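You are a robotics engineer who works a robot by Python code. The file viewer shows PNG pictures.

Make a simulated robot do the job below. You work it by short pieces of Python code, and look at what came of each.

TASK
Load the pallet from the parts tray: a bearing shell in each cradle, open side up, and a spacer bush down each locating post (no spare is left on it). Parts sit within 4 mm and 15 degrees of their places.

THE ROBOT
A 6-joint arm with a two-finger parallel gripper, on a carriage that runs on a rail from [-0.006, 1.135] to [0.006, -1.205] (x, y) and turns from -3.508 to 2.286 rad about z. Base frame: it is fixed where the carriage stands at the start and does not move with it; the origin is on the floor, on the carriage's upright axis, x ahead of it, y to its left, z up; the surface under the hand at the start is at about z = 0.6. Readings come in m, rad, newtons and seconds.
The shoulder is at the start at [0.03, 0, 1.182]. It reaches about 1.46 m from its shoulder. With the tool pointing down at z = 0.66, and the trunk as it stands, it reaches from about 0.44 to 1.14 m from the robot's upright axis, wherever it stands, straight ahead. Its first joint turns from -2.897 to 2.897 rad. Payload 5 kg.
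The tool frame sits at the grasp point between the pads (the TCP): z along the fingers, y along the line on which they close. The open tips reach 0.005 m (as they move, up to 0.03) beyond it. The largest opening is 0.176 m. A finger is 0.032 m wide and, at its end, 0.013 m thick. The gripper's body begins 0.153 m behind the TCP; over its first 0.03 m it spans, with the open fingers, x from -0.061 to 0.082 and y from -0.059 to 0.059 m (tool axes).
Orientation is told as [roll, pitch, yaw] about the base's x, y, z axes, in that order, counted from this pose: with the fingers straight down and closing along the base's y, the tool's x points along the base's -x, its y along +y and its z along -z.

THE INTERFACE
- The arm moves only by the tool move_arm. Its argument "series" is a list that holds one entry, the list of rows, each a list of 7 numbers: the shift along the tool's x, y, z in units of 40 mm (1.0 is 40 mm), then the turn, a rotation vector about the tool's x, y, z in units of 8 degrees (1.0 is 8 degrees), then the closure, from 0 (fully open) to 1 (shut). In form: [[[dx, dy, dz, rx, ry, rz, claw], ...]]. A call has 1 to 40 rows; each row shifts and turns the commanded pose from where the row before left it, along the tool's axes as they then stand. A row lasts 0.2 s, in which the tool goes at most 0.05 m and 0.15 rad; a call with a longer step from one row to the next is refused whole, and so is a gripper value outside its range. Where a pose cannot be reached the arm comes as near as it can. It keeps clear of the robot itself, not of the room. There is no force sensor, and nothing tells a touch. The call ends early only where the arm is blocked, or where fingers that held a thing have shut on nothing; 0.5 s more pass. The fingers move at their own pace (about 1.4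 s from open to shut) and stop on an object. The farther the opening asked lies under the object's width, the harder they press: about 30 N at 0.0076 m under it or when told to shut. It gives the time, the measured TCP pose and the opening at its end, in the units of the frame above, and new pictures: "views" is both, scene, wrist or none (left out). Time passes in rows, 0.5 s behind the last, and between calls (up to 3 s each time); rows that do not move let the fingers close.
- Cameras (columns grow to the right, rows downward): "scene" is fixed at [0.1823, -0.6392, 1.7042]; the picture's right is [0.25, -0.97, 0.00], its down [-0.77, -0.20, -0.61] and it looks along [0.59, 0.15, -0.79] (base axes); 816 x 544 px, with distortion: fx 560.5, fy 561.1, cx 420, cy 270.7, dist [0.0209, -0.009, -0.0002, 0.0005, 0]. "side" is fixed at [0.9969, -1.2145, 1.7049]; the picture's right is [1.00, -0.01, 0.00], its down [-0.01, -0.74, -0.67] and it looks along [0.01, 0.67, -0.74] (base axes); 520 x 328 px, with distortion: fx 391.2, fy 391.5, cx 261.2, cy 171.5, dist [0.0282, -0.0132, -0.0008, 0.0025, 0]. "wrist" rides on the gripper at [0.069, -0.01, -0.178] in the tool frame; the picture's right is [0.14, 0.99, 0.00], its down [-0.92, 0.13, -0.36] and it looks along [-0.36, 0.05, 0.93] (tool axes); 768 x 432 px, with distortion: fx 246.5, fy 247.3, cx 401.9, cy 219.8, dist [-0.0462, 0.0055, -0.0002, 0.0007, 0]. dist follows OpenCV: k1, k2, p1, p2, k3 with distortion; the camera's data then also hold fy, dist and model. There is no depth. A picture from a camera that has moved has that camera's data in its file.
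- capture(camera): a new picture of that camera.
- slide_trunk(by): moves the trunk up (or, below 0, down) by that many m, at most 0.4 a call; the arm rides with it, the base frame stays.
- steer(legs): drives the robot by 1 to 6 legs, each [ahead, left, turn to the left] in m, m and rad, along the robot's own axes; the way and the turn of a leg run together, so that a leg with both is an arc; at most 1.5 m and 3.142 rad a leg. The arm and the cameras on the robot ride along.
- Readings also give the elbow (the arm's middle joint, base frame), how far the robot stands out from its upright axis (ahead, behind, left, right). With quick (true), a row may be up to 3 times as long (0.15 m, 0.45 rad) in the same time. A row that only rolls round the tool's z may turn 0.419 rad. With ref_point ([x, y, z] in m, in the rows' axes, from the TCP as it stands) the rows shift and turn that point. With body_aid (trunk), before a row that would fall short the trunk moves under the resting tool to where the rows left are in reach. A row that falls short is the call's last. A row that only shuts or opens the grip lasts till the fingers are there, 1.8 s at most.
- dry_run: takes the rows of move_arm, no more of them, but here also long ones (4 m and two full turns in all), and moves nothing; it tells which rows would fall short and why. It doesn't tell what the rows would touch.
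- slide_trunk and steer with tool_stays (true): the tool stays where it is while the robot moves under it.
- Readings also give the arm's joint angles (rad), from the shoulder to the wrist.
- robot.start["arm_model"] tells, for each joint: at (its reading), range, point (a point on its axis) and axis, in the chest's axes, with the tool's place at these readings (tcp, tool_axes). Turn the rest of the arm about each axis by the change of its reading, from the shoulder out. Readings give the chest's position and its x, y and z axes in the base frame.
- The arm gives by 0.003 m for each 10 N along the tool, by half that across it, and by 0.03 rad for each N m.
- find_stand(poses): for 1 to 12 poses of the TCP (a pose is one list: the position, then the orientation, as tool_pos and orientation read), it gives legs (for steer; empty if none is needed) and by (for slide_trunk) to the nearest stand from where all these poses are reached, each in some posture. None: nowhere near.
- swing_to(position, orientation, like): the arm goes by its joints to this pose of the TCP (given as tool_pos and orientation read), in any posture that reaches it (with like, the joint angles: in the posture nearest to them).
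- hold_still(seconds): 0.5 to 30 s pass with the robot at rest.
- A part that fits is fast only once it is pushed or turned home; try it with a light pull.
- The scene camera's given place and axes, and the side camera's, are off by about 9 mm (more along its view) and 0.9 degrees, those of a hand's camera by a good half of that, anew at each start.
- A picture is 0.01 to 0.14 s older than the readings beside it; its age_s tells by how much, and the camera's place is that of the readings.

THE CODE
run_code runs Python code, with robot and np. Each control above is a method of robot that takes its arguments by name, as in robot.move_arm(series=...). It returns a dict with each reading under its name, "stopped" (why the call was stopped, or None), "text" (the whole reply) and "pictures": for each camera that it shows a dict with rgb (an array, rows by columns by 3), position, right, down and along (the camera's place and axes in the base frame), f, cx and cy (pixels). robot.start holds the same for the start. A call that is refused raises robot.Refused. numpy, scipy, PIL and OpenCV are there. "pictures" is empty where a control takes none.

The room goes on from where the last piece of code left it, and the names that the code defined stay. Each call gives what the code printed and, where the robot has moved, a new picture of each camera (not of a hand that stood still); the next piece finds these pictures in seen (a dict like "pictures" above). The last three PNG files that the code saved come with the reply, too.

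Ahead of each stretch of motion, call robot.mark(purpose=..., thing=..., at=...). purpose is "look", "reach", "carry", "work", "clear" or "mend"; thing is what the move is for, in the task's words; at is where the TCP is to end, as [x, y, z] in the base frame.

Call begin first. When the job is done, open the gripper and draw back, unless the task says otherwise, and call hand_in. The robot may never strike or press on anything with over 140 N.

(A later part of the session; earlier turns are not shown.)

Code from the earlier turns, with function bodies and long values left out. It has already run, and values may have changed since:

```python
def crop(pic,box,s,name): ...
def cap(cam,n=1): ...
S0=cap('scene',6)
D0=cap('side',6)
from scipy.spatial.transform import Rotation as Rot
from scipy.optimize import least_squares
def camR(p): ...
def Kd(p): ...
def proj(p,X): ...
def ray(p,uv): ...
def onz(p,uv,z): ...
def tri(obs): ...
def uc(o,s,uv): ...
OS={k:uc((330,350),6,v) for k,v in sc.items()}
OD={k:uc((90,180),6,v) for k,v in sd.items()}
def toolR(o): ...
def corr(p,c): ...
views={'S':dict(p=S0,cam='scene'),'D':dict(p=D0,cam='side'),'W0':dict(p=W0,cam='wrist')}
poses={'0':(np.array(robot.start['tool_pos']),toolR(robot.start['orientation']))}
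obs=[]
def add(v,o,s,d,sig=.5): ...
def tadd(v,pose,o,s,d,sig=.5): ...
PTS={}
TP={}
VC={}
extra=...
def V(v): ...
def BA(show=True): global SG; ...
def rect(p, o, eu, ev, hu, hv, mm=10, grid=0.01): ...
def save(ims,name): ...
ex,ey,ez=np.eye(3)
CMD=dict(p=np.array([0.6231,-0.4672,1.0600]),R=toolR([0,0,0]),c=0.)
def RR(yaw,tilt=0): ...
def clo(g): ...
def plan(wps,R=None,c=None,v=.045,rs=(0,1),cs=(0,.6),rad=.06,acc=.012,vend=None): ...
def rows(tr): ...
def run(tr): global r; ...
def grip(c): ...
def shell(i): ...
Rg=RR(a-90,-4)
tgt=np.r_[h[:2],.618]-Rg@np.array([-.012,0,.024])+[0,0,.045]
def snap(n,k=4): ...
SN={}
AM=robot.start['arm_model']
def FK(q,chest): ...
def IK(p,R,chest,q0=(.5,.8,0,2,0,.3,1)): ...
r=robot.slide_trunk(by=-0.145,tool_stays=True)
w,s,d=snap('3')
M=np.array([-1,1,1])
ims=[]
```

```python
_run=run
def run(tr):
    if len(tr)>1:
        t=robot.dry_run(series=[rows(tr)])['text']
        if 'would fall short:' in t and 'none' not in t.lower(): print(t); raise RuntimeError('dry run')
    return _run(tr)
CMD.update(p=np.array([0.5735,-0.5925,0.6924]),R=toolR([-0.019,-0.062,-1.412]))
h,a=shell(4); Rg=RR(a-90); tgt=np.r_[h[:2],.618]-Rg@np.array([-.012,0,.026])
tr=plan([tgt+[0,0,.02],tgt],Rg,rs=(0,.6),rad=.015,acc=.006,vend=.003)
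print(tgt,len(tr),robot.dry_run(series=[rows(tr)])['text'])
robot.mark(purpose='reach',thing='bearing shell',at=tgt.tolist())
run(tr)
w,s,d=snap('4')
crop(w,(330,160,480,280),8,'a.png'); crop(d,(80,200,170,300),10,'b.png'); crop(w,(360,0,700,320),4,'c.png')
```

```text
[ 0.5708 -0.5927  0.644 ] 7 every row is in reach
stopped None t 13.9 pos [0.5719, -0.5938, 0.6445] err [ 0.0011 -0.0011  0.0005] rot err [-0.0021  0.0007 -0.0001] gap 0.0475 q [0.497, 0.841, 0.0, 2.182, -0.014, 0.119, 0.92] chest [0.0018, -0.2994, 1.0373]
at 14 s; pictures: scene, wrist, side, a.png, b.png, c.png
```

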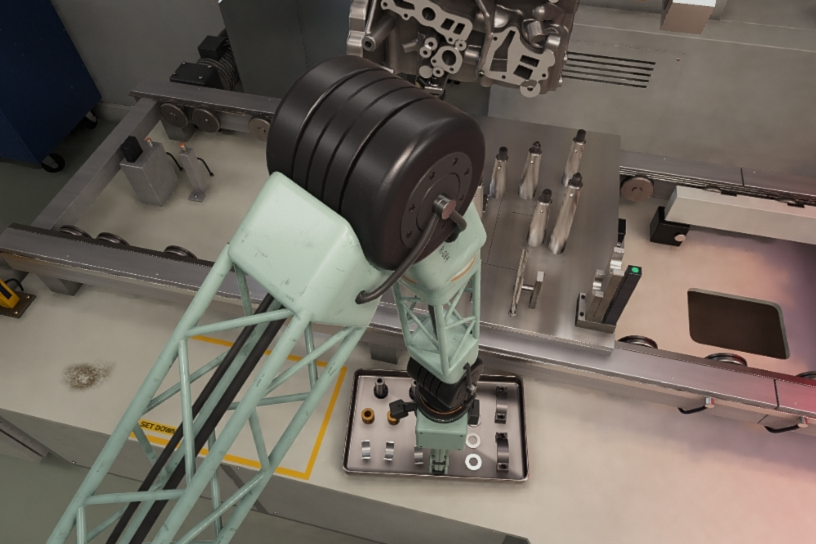

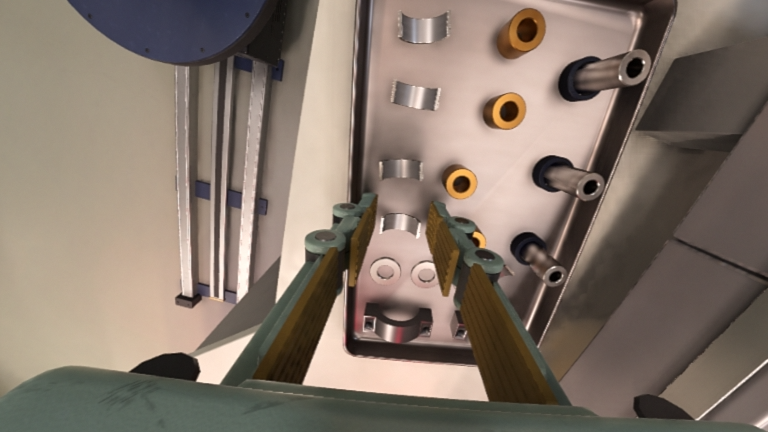

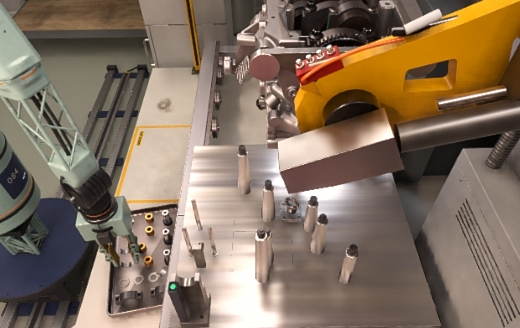

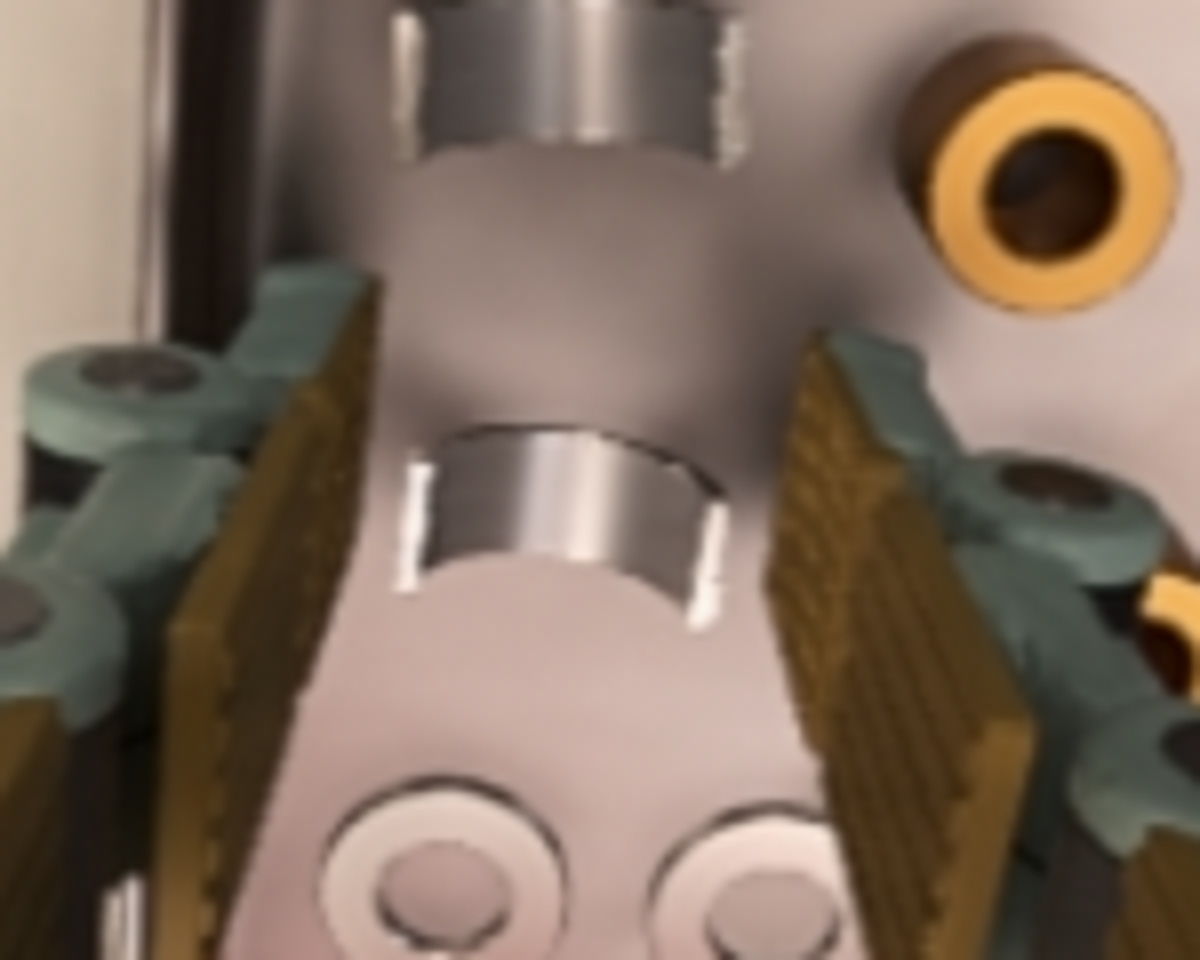

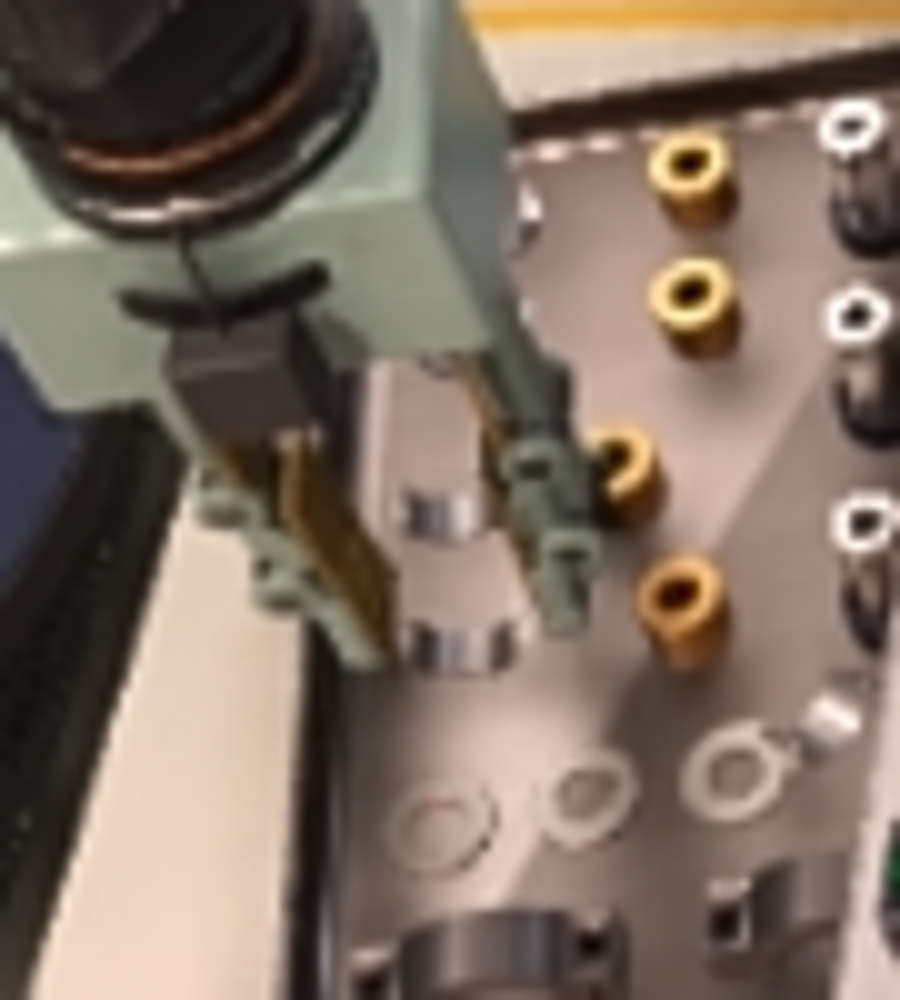

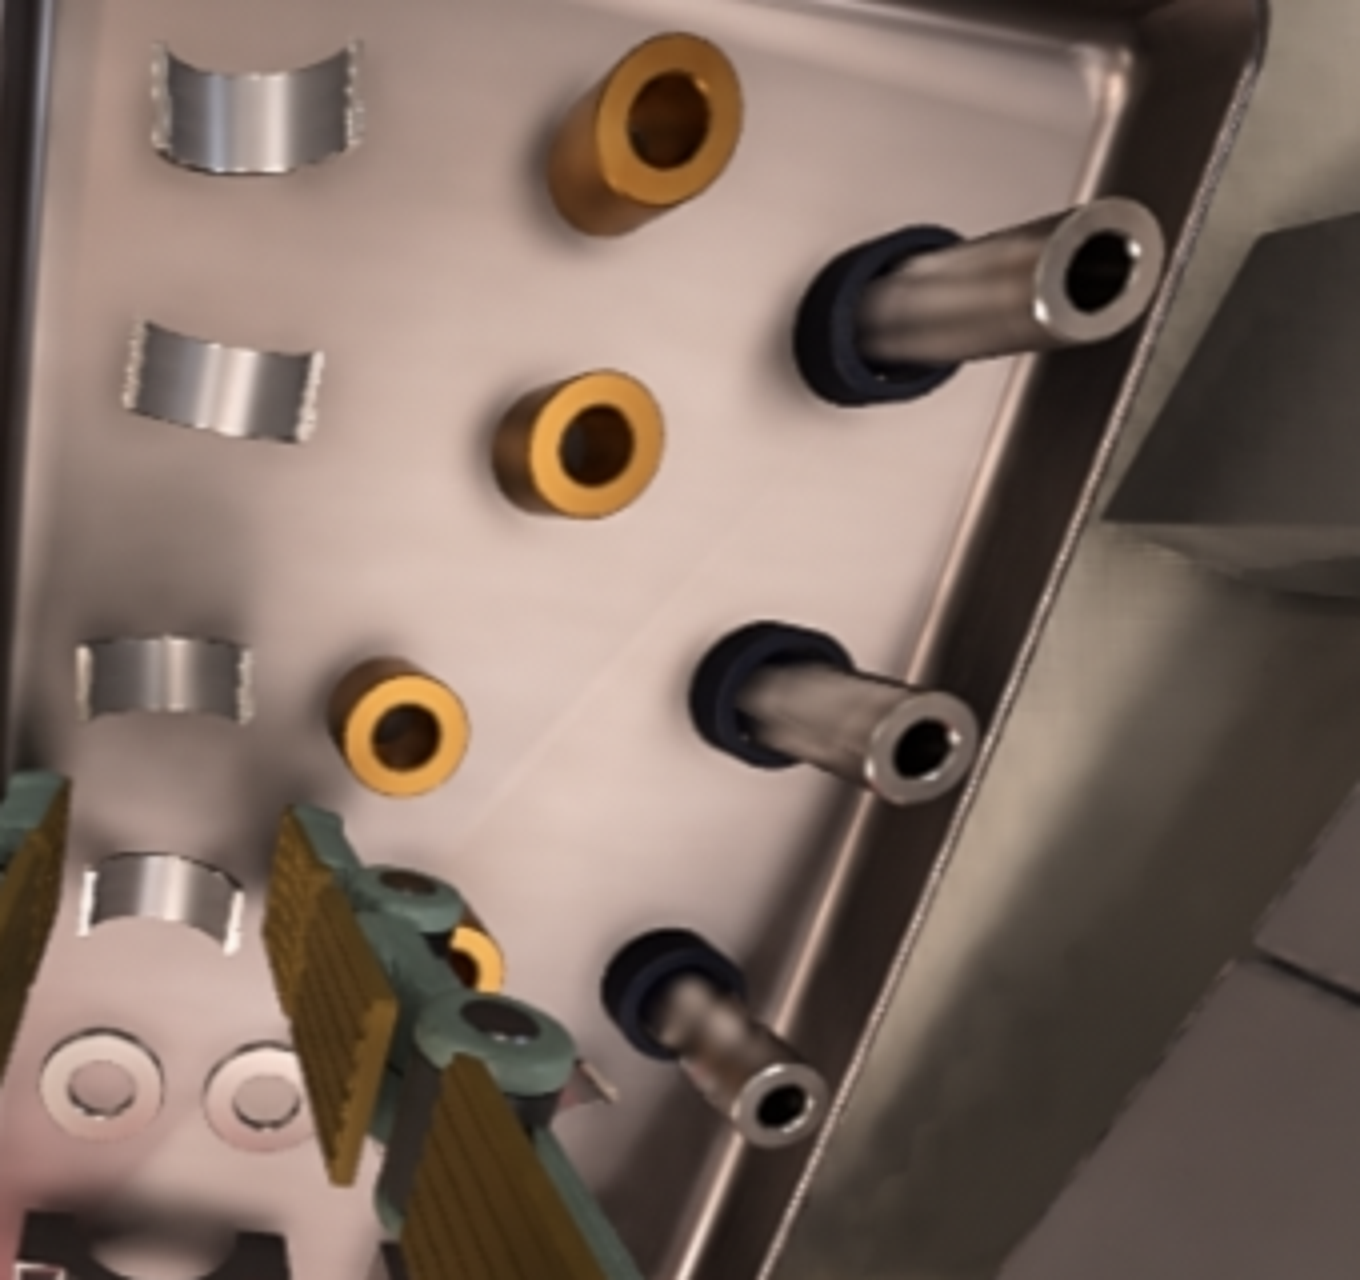

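```python
add('W4',(330,160),8,dict(B3=(1052,194),W3=(445,895),H3n=(407,87),H3f=(731,92),H4n=(414,527),H4f=(708,567)),.3)
add('W4',(360,0),4,dict(B1=(668,120),B2=(597,445),S1=(1099,271),S2=(922,749),S3=(780,1105),H2n=(136,366),H2f=(311,398),H1n=(161,97),H1f=(353,95)),.3)
tadd('D','4',(80,200),10,{('k14',-1):(226,505),('k24',-1):(280,595),('k14',1):(532,464),('k24',1):(569,555)},.3)
extra.append(lambda X,T:[(X['H%d%s'%(i,e)][2]-X['H4n'][2])/.0004 for i in(1,2,3,4) for e in 'nf'])
BA()
for k in ['B1','B2','B3','B4','W3','Y1','C1n','C2n']: print(k,PTS[k],SG[2][k])
for i in range(1,5): print(shell(i))
print(TP['ta4'],VC['W4'])
p,R=poses['4']; print(R.T@(PTS['H4n']-p),R.T@(PTS['H4f']-p))
```

```text
cost 80.04296073438692 n 286
scene [ 0.0108 -0.0136  0.0004 -0.0078  0.0074  0.0099] [0.0011 0.0016 0.0015 0.0012 0.0012 0.0008]
side [ 0.0013 -0.0016  0.0099 -0.0076 -0.0134  0.0026] [0.002  0.0021 0.0023 0.0015 0.0016 0.0016]
wrist [-0.0002 -0.0061 -0.0037 -0.0021 -0.0018  0.007 ] [0.0004 0.0008 0.0017 0.0014 0.0013 0.0011]
big residuals [('S', 'tbo1', [0.1, -1.3]), ('D', 'St', [-0.9, 1.1]), ('D', 'k14-1', [0.4, 0.8]), ('W0', 'St', [0.9, 1.2]), ('W0', 'PC', [-2.2, 1.8]), ('W0', 'tbo1', [0.0, -1.2])]
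B1 [ 0.612  -0.4354  0.6246] [0.0003 0.0004 0.002 ]
B2 [ 0.6223 -0.4867  0.6246] [0.0003 0.0003 0.002 ]
B3 [ 0.6088 -0.5492  0.6245] [0.0003 0.0003 0.002 ]
B4 [ 0.6388 -0.5974  0.6246] [0.0005 0.0005 0.002 ]
W3 [ 0.5742 -0.6625  0.6031] [0.0003 0.0005 0.0021]
Y1 [ 0.4672 -0.3571  0.598 ] [0.0007 0.0007 0.0024]
C1n [ 0.8133 -0.819   0.9012] [0.0009 0.0009 0.002 ]
C2n [ 0.8134 -0.8336  0.9687] [0.0008 0.0007 0.002 ]
(array([ 0.5437, -0.4515,  0.6171]), np.float64(17.85089320946984))
(array([ 0.5524, -0.4969,  0.617 ]), np.float64(7.899793723274319))
(array([ 0.5586, -0.555 ,  0.6171]), np.float64(16.213957835797764))
(array([ 0.5729, -0.6047,  0.6171]), np.float64(9.21094225387505))
[0.0151 0.0238 0.0307] [ 0.0001  0.0001  0.001  -0.0005 -0.0003  0.0004]
[-0.0108 -0.0178  0.0275] [-0.011   0.0162  0.0274]
at 14 s; pictures: none, as the robot has not moved
```

```python
g=CMD['p']+np.array([0,0.0005,-.0012])
robot.mark(purpose='reach',thing='bearing shell',at=g.tolist())
run([(g,CMD['R'],clo(.042)),(g,CMD['R'],clo(.031))])
w,s,d=snap('5')
crop(w,(330,160,480,280),8,'a.png')
```

```text
stopped None t 14.7 pos [0.5709, -0.5931, 0.6428] err [ 0.0001 -0.0009  0.    ] rot err [-0.0021  0.0007 -0.0001] gap 0.0365 q [0.496, 0.841, 0.0, 2.183, -0.017, 0.117, 0.925] chest [0.0017, -0.2993, 1.0374]
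at 15 s; pictures: scene, wrist, side, a.png
```

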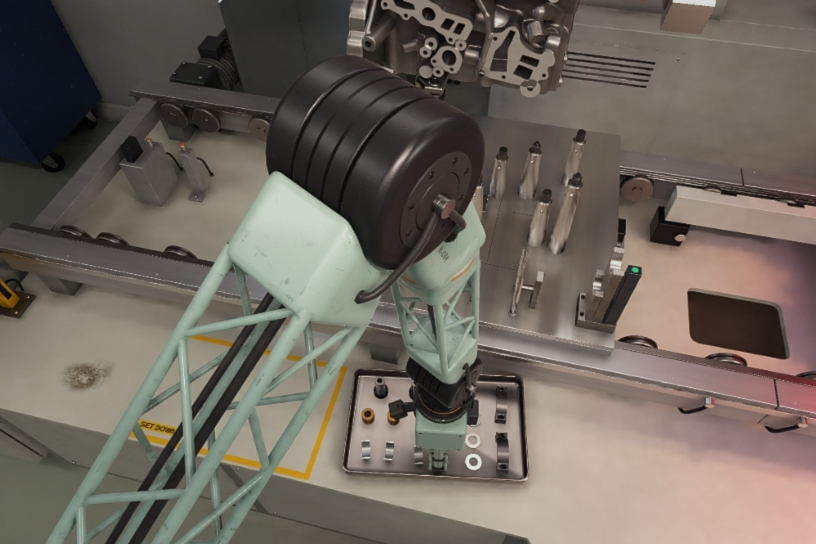

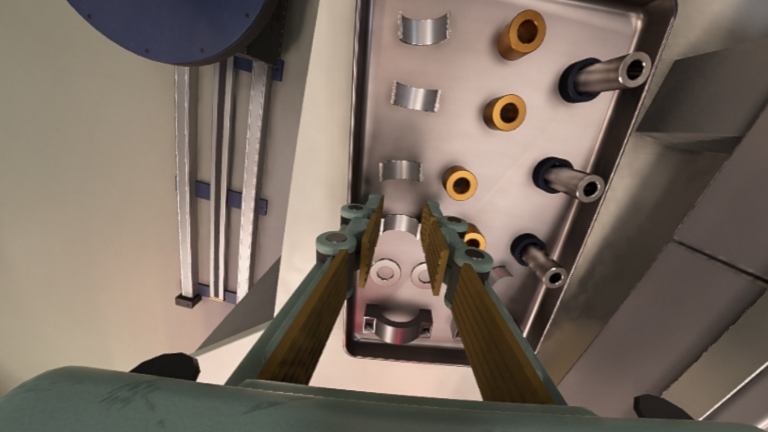

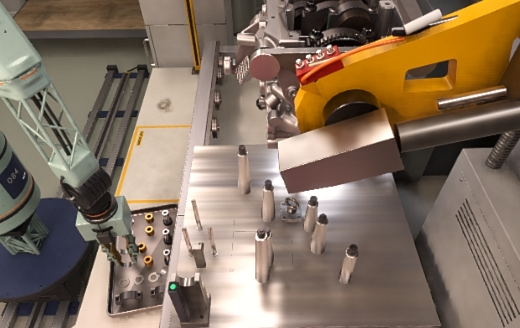

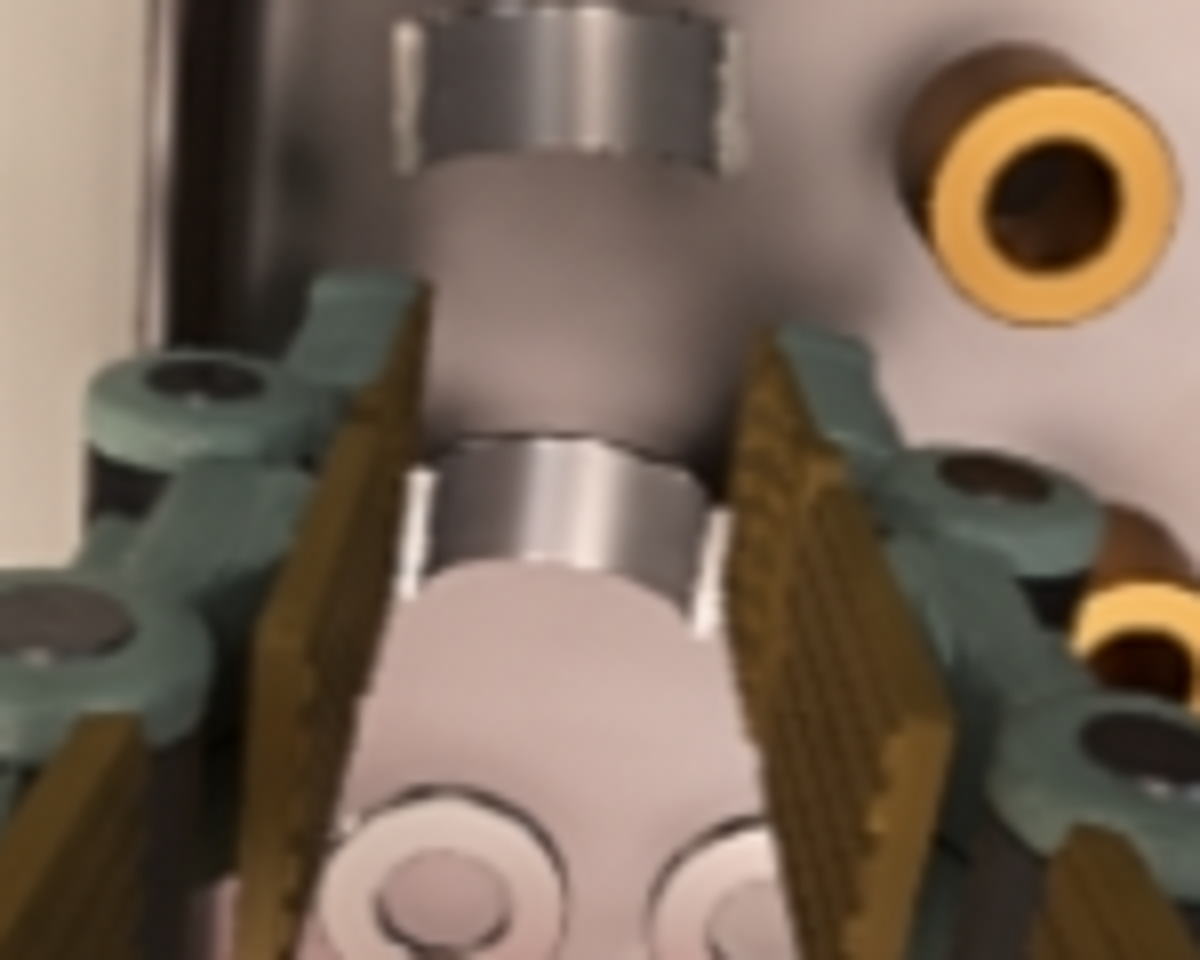

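```python
tgt=np.array([.8376,-.794,.972])
tr=plan([CMD['p']+[0.01,-.01,.2],[.70,-.775,.99],tgt],RR(-89.6),rad=.11,acc=.01,vend=.008)
robot.mark(purpose='carry',thing='bearing shell',at=[.8376,-.808,.934])
run(tr)
w,s,d=snap('6',6)
crop(w,(330,160,480,280),8,'a.png'); crop(s,(560,200,660,340),8,'b.png'); crop(w,(300,0,540,180),6,'c.png')
```

```text
stopped None t 18.8 pos [0.8368, -0.794, 0.9718] err [-0.0008  0.     -0.0002] rot err [ 0.     -0.     -0.0022] gap 0.0365 q [0.552, 0.805, 0.0, 1.19, 0.002, 1.148, 1.014] chest [0.0018, -0.2993, 1.0373]
at 19 s; pictures: scene, wrist, side, a.png, b.png, c.png
```

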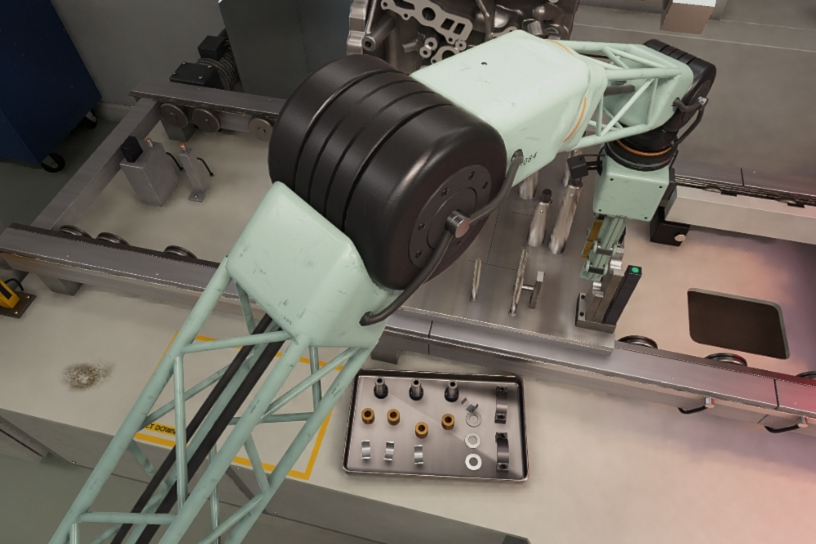

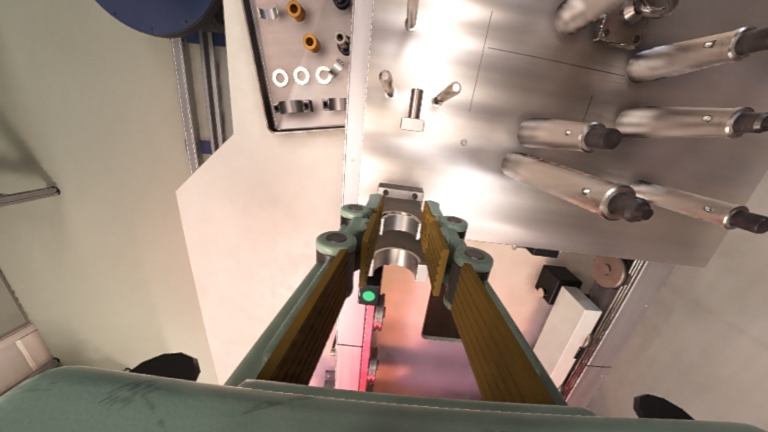

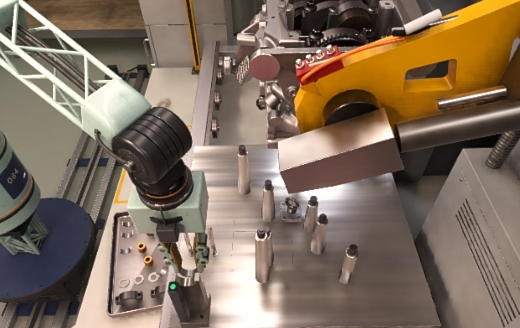

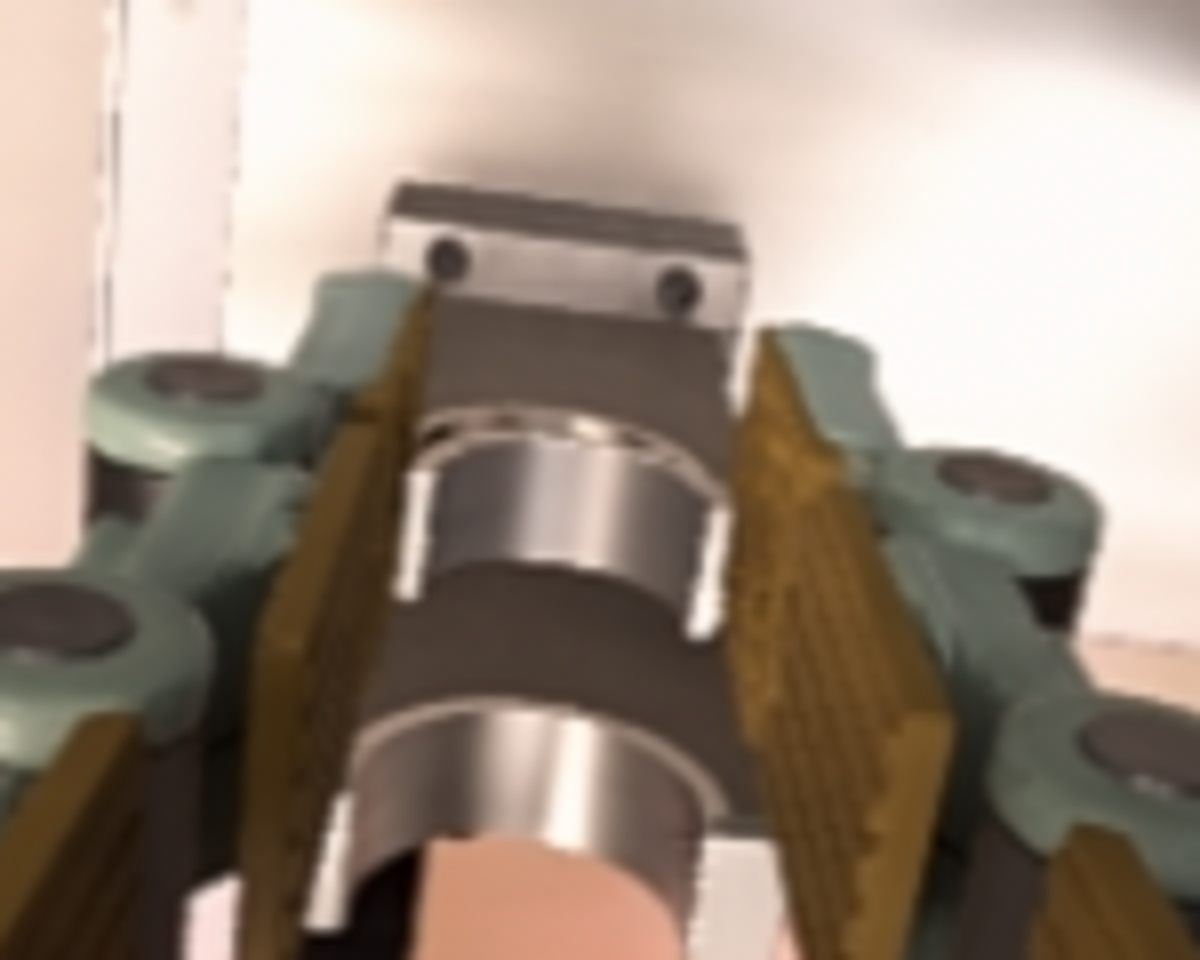

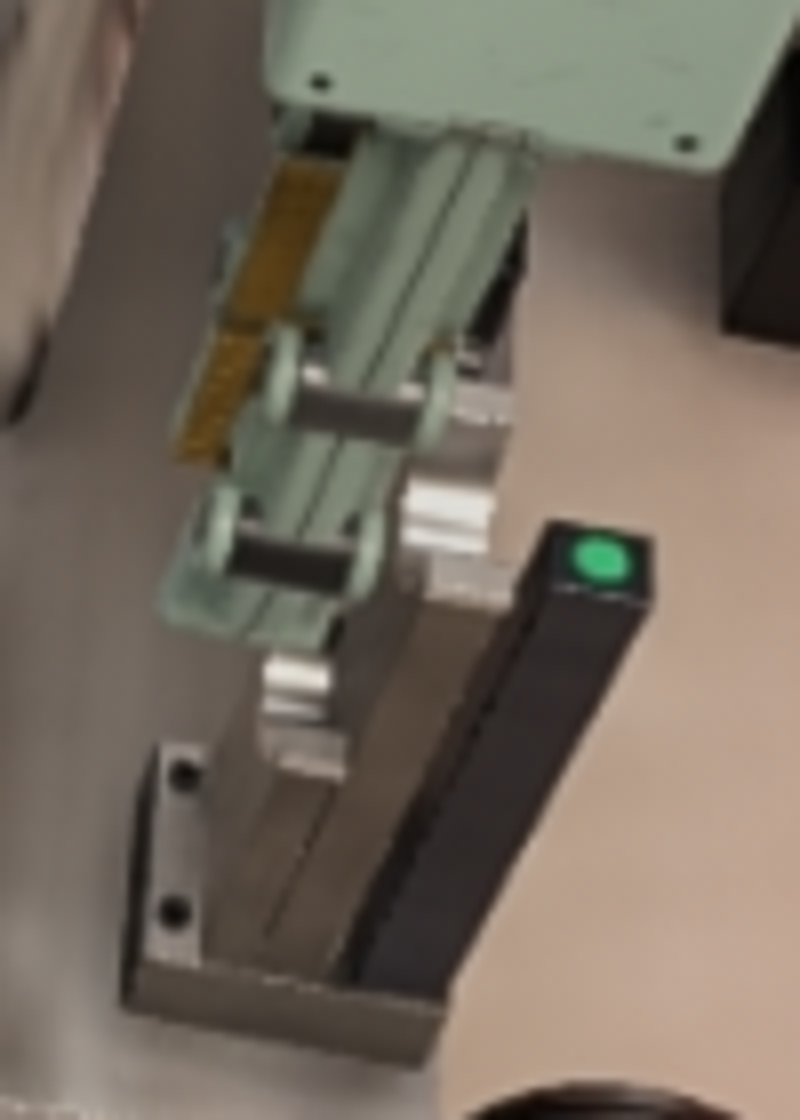

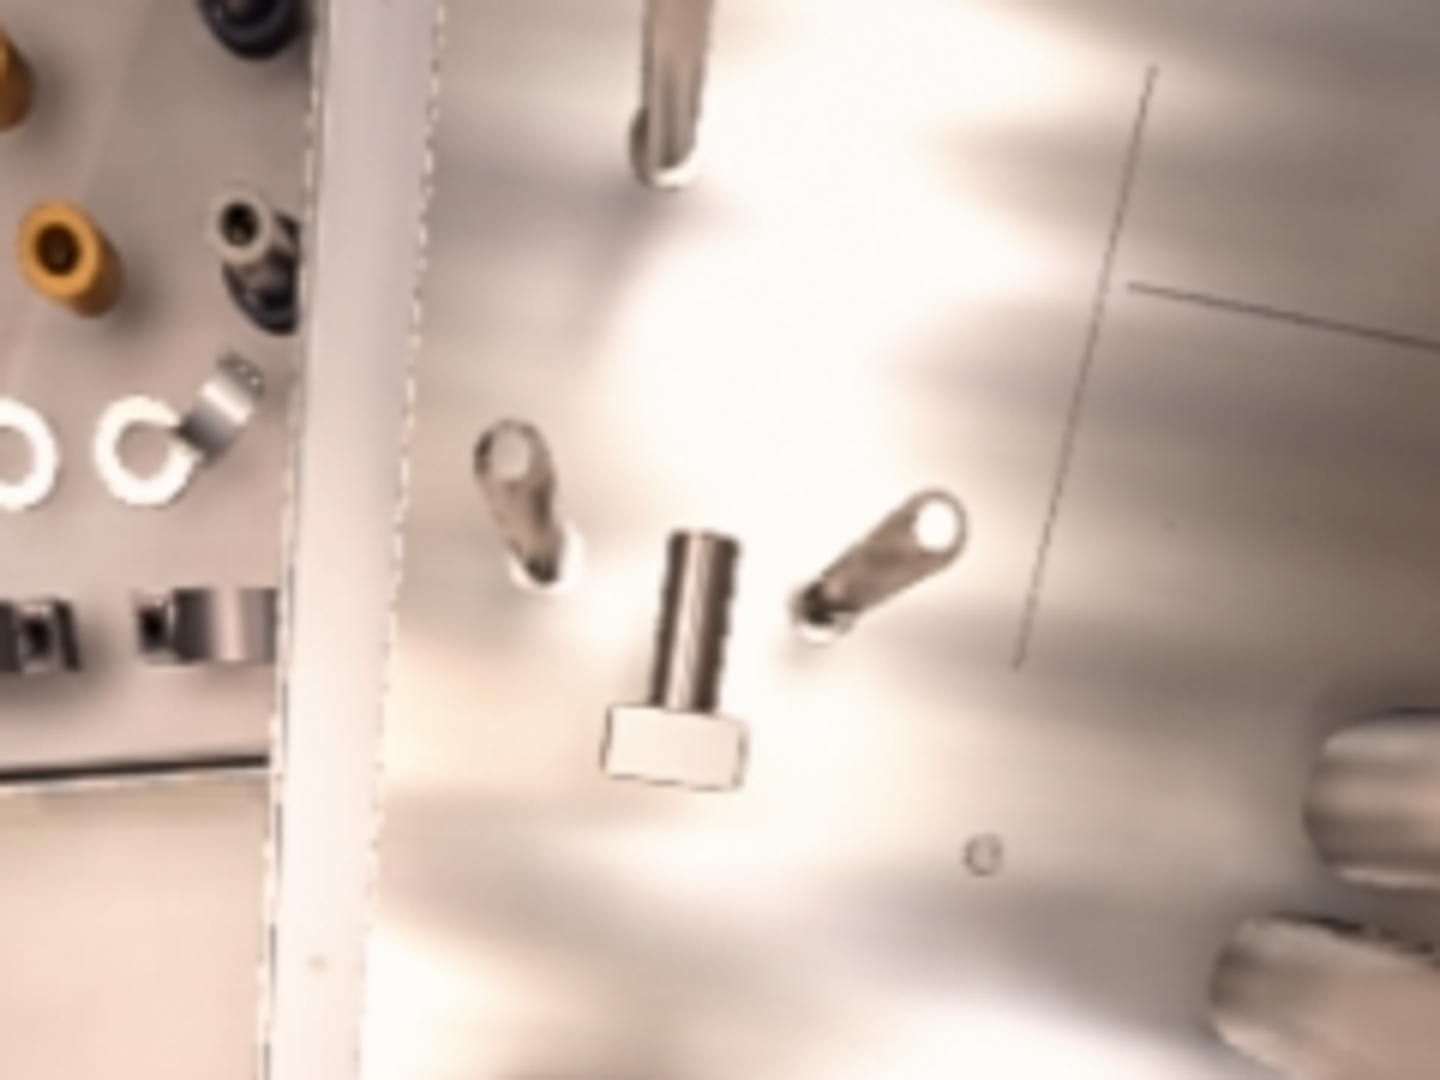

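```python
def green(p):
    a=p['rgb'].astype(float); m=np.clip(a[...,1]-a[...,0]-60,0,None); y,x=np.nonzero(m); return np.array([np.average(x,weights=m[y,x]),np.average(y,weights=m[y,x])])
print(green(w),green(S0),OS['G'],green(D0),OD['G'])
obs.append(('W6','G',green(w),.2))
add('W6',(300,0),6,dict(P2=(509,453),P3=(938,523),blk=(675,747),B4=(58,248),S3=(241,223),W1=(142,450)),.3)
add('W6',(330,160),8,dict(K1=(448,260),K2=(679,290)),.3)
add('S',(560,200),8,dict(K1=(174,911),K2=(185,776)),.3)
add('W0',(0,170),6,dict(K1=(435,368),K2=(474,474)),.4)
views['S6']=dict(p=s,cam='scene'); views['D6']=dict(p=d,cam='side')
BA()
for k in ['C1n','C1f','C2n','C2f','K1','K2','G','P1','P2','P3','blk']: print(k,PTS[k],SG[2][k])
print(VC['W6'])
c1=(PTS['C1f']+PTS['C1n'])/2; c2=(PTS['C2f']+PTS['C2n'])/2; kk=(PTS['K1']+PTS['K2'])/2
sh=[onz(V('W6'),uc((330,160),8,q),CMD['p'][2]-.0257) for q in[(414,535),(711,574)]]; print('shell rims',sh,np.mean(sh,0)-CMD['p'],c1,c2,kk)
save([rect(V('W6'),c2,ex,ey,.035,.03,10),rect(V('W6'),c2-[0,0,.0185],ex,ey,.035,.03,10)],'a.png')
save([rect(V('W6'),np.r_[c1[:2],kk[2]],ex,ey,.035,.03,10),rect(V('W6'),c1-[0,0,.0185],ex,ey,.035,.03,10)],'b.png')
save([rect(V('S'),c1-[0,0,.0185],ex,ey,.035,.03,10),rect(V('S'),c2-[0,0,.0185],ex,ey,.035,.03,10)],'c.png')
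```

```text
[368.3417 295.4617] [634.68  269.423] [634.625 269.375] [172.5077 286.1696] [172.3333 286.    ]
cost 84.81510581711869 n 306
scene [ 0.0103 -0.0128  0.     -0.0072  0.0081  0.0102] [0.0011 0.0015 0.0015 0.0011 0.0011 0.0007]
side [ 0.0003 -0.0016  0.0094 -0.0079 -0.0124  0.0029] [0.0015 0.0019 0.0023 0.0014 0.0013 0.0016]
wrist [-0.     -0.0064 -0.0035 -0.003  -0.0025  0.0071] [0.0003 0.0007 0.0017 0.0011 0.0011 0.001 ]
big residuals [('S', 'tbo1', [0.1, -1.3]), ('D', 'St', [-0.9, 1.1]), ('D', 'k14-1', [0.4, 0.8]), ('D', 'k24-1', [0.6, 0.4]), ('W0', 'St', [0.9, 1.2]), ('W0', 'PC', [-2.2, 1.8]), ('W0', 'blk', [-0.3, -1.2]), ('W0', 'tbo1', [0.0, -1.2])]
C1n [ 0.8131 -0.8194  0.9012] [0.0009 0.0008 0.002 ]
C1f [ 0.8617 -0.8189  0.9012] [0.0009 0.0009 0.002 ]
C2n [ 0.8131 -0.8339  0.9688] [0.0007 0.0007 0.0019]
C2f [ 0.8617 -0.8338  0.9688] [0.0008 0.0007 0.0019]
K1 [ 0.8172 -0.807   0.8245] [0.0005 0.0006 0.002 ]
K2 [ 0.8568 -0.807   0.8247] [0.0006 0.0006 0.002 ]
G [ 0.8174 -0.8585  0.9774] [0.0004 0.0006 0.0019]
P1 [ 0.8216 -0.6029  0.9222] [0.0014 0.0011 0.0025]
P2 [ 0.807  -0.681   0.9132] [0.0004 0.0006 0.0029]
P3 [ 0.8691 -0.6816  0.915 ] [0.0006 0.0006 0.003 ]
blk [ 0.8376 -0.7167  0.8881] [0.0004 0.0004 0.0019]
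[-0.0001 -0.0004  0.0002  0.0003 -0.0004 -0.0006]
shell rims [array([ 0.8207, -0.8061,  0.9463]), array([ 0.8546, -0.8062,  0.9463])] [ 0.0001 -0.0121 -0.0257] [ 0.8374 -0.8191  0.9012] [ 0.8374 -0.8339  0.9688] [ 0.837  -0.807   0.8246]
at 19 s; pictures: a.png, b.png, c.png
```

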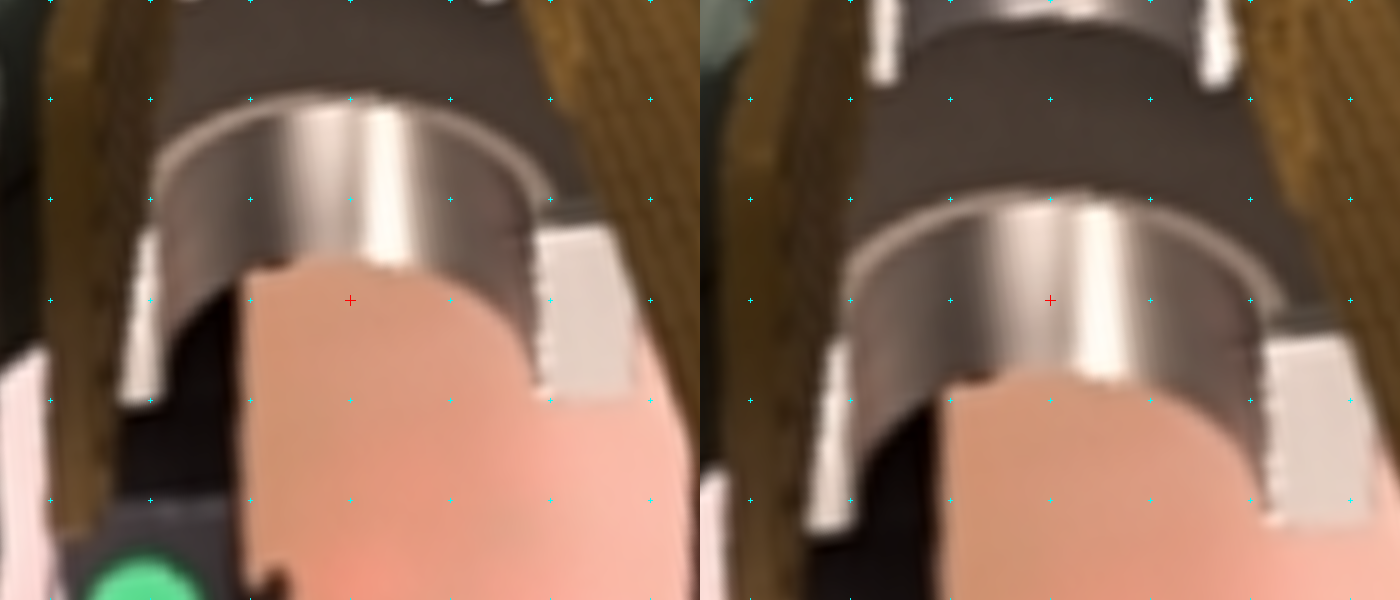

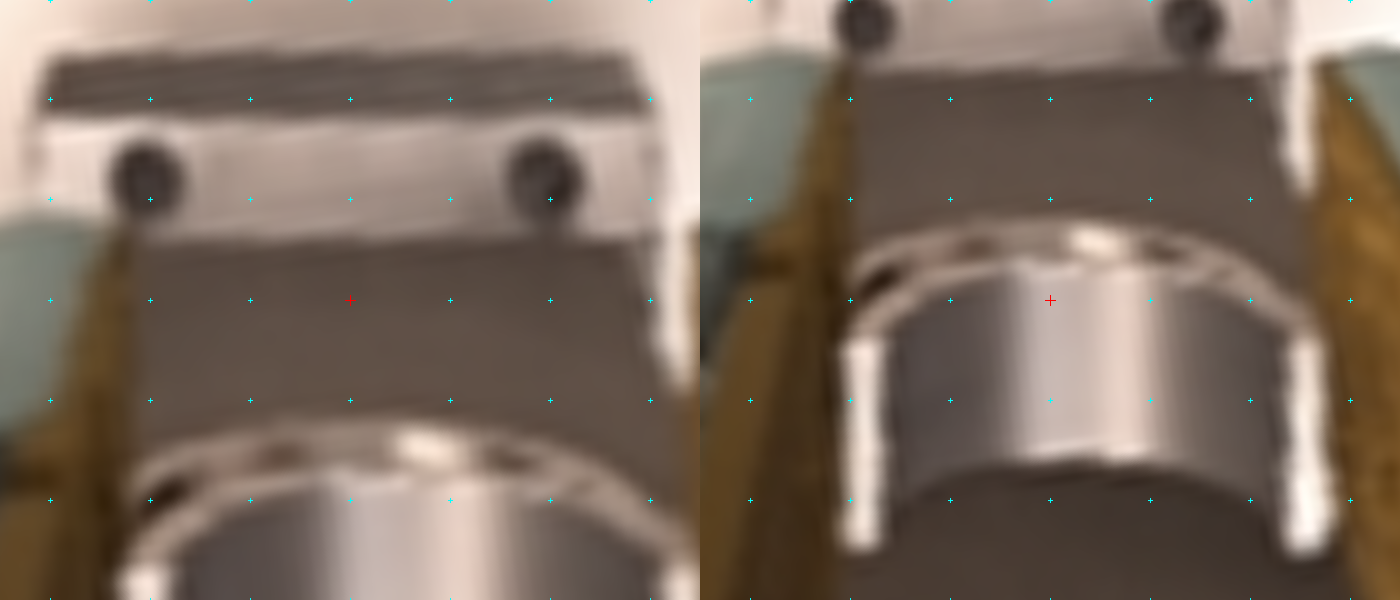

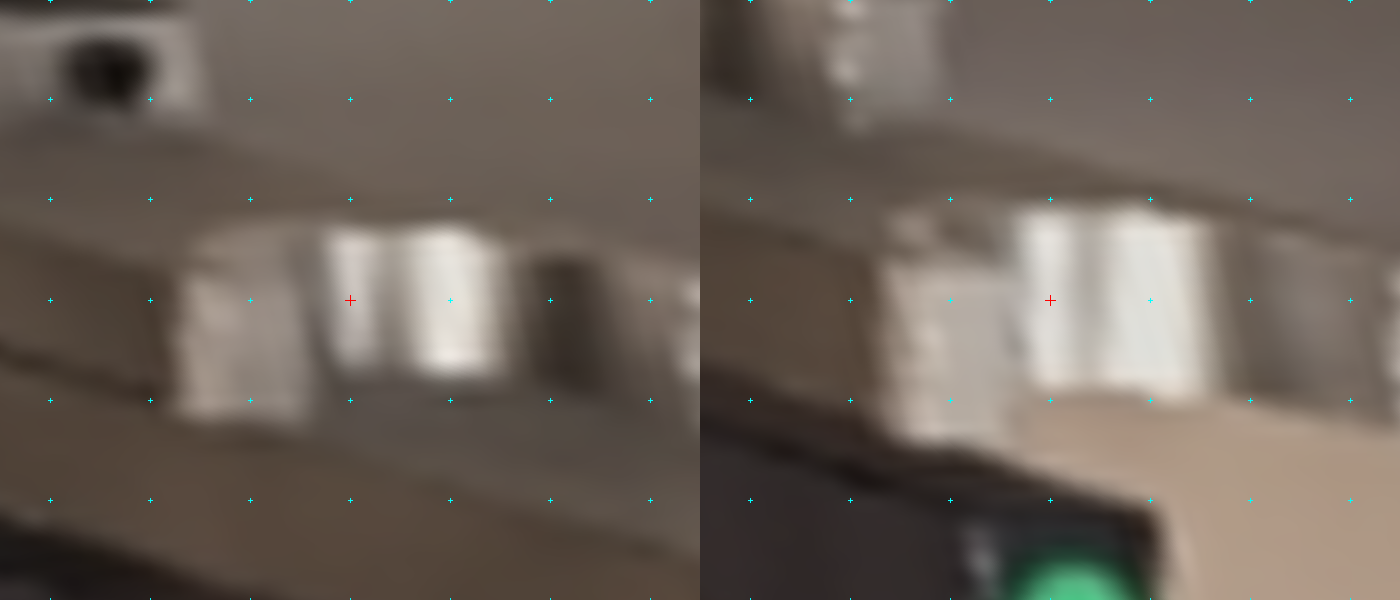

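```python
tgt=np.array([.8371,-.8060,.9332])
tr=plan([tgt+[0,0.001,.018],tgt],rad=.01,acc=.005,vend=.002)
robot.mark(purpose='carry',thing='bearing shell',at=tgt.tolist())
run(tr)
w,s,d=snap('7',6)
crop(w,(330,160,480,280),8,'a.png'); crop(s,(570,240,640,320),14,'b.png'); crop(w,(300,0,540,180),6,'c.png')
```

```text
stopped None t 20.5 pos [0.8378, -0.8069, 0.9366] err [ 0.0007 -0.0009  0.0034] rot err [-0.005  -0.002  -0.0022] gap 0.0365 q [0.56, 0.834, 0.0, 1.208, -0.003, 1.096, 1.007] chest [0.0016, -0.2992, 1.0374]
at 21 s; pictures: scene, wrist, side, a.png, b.png, c.png
```

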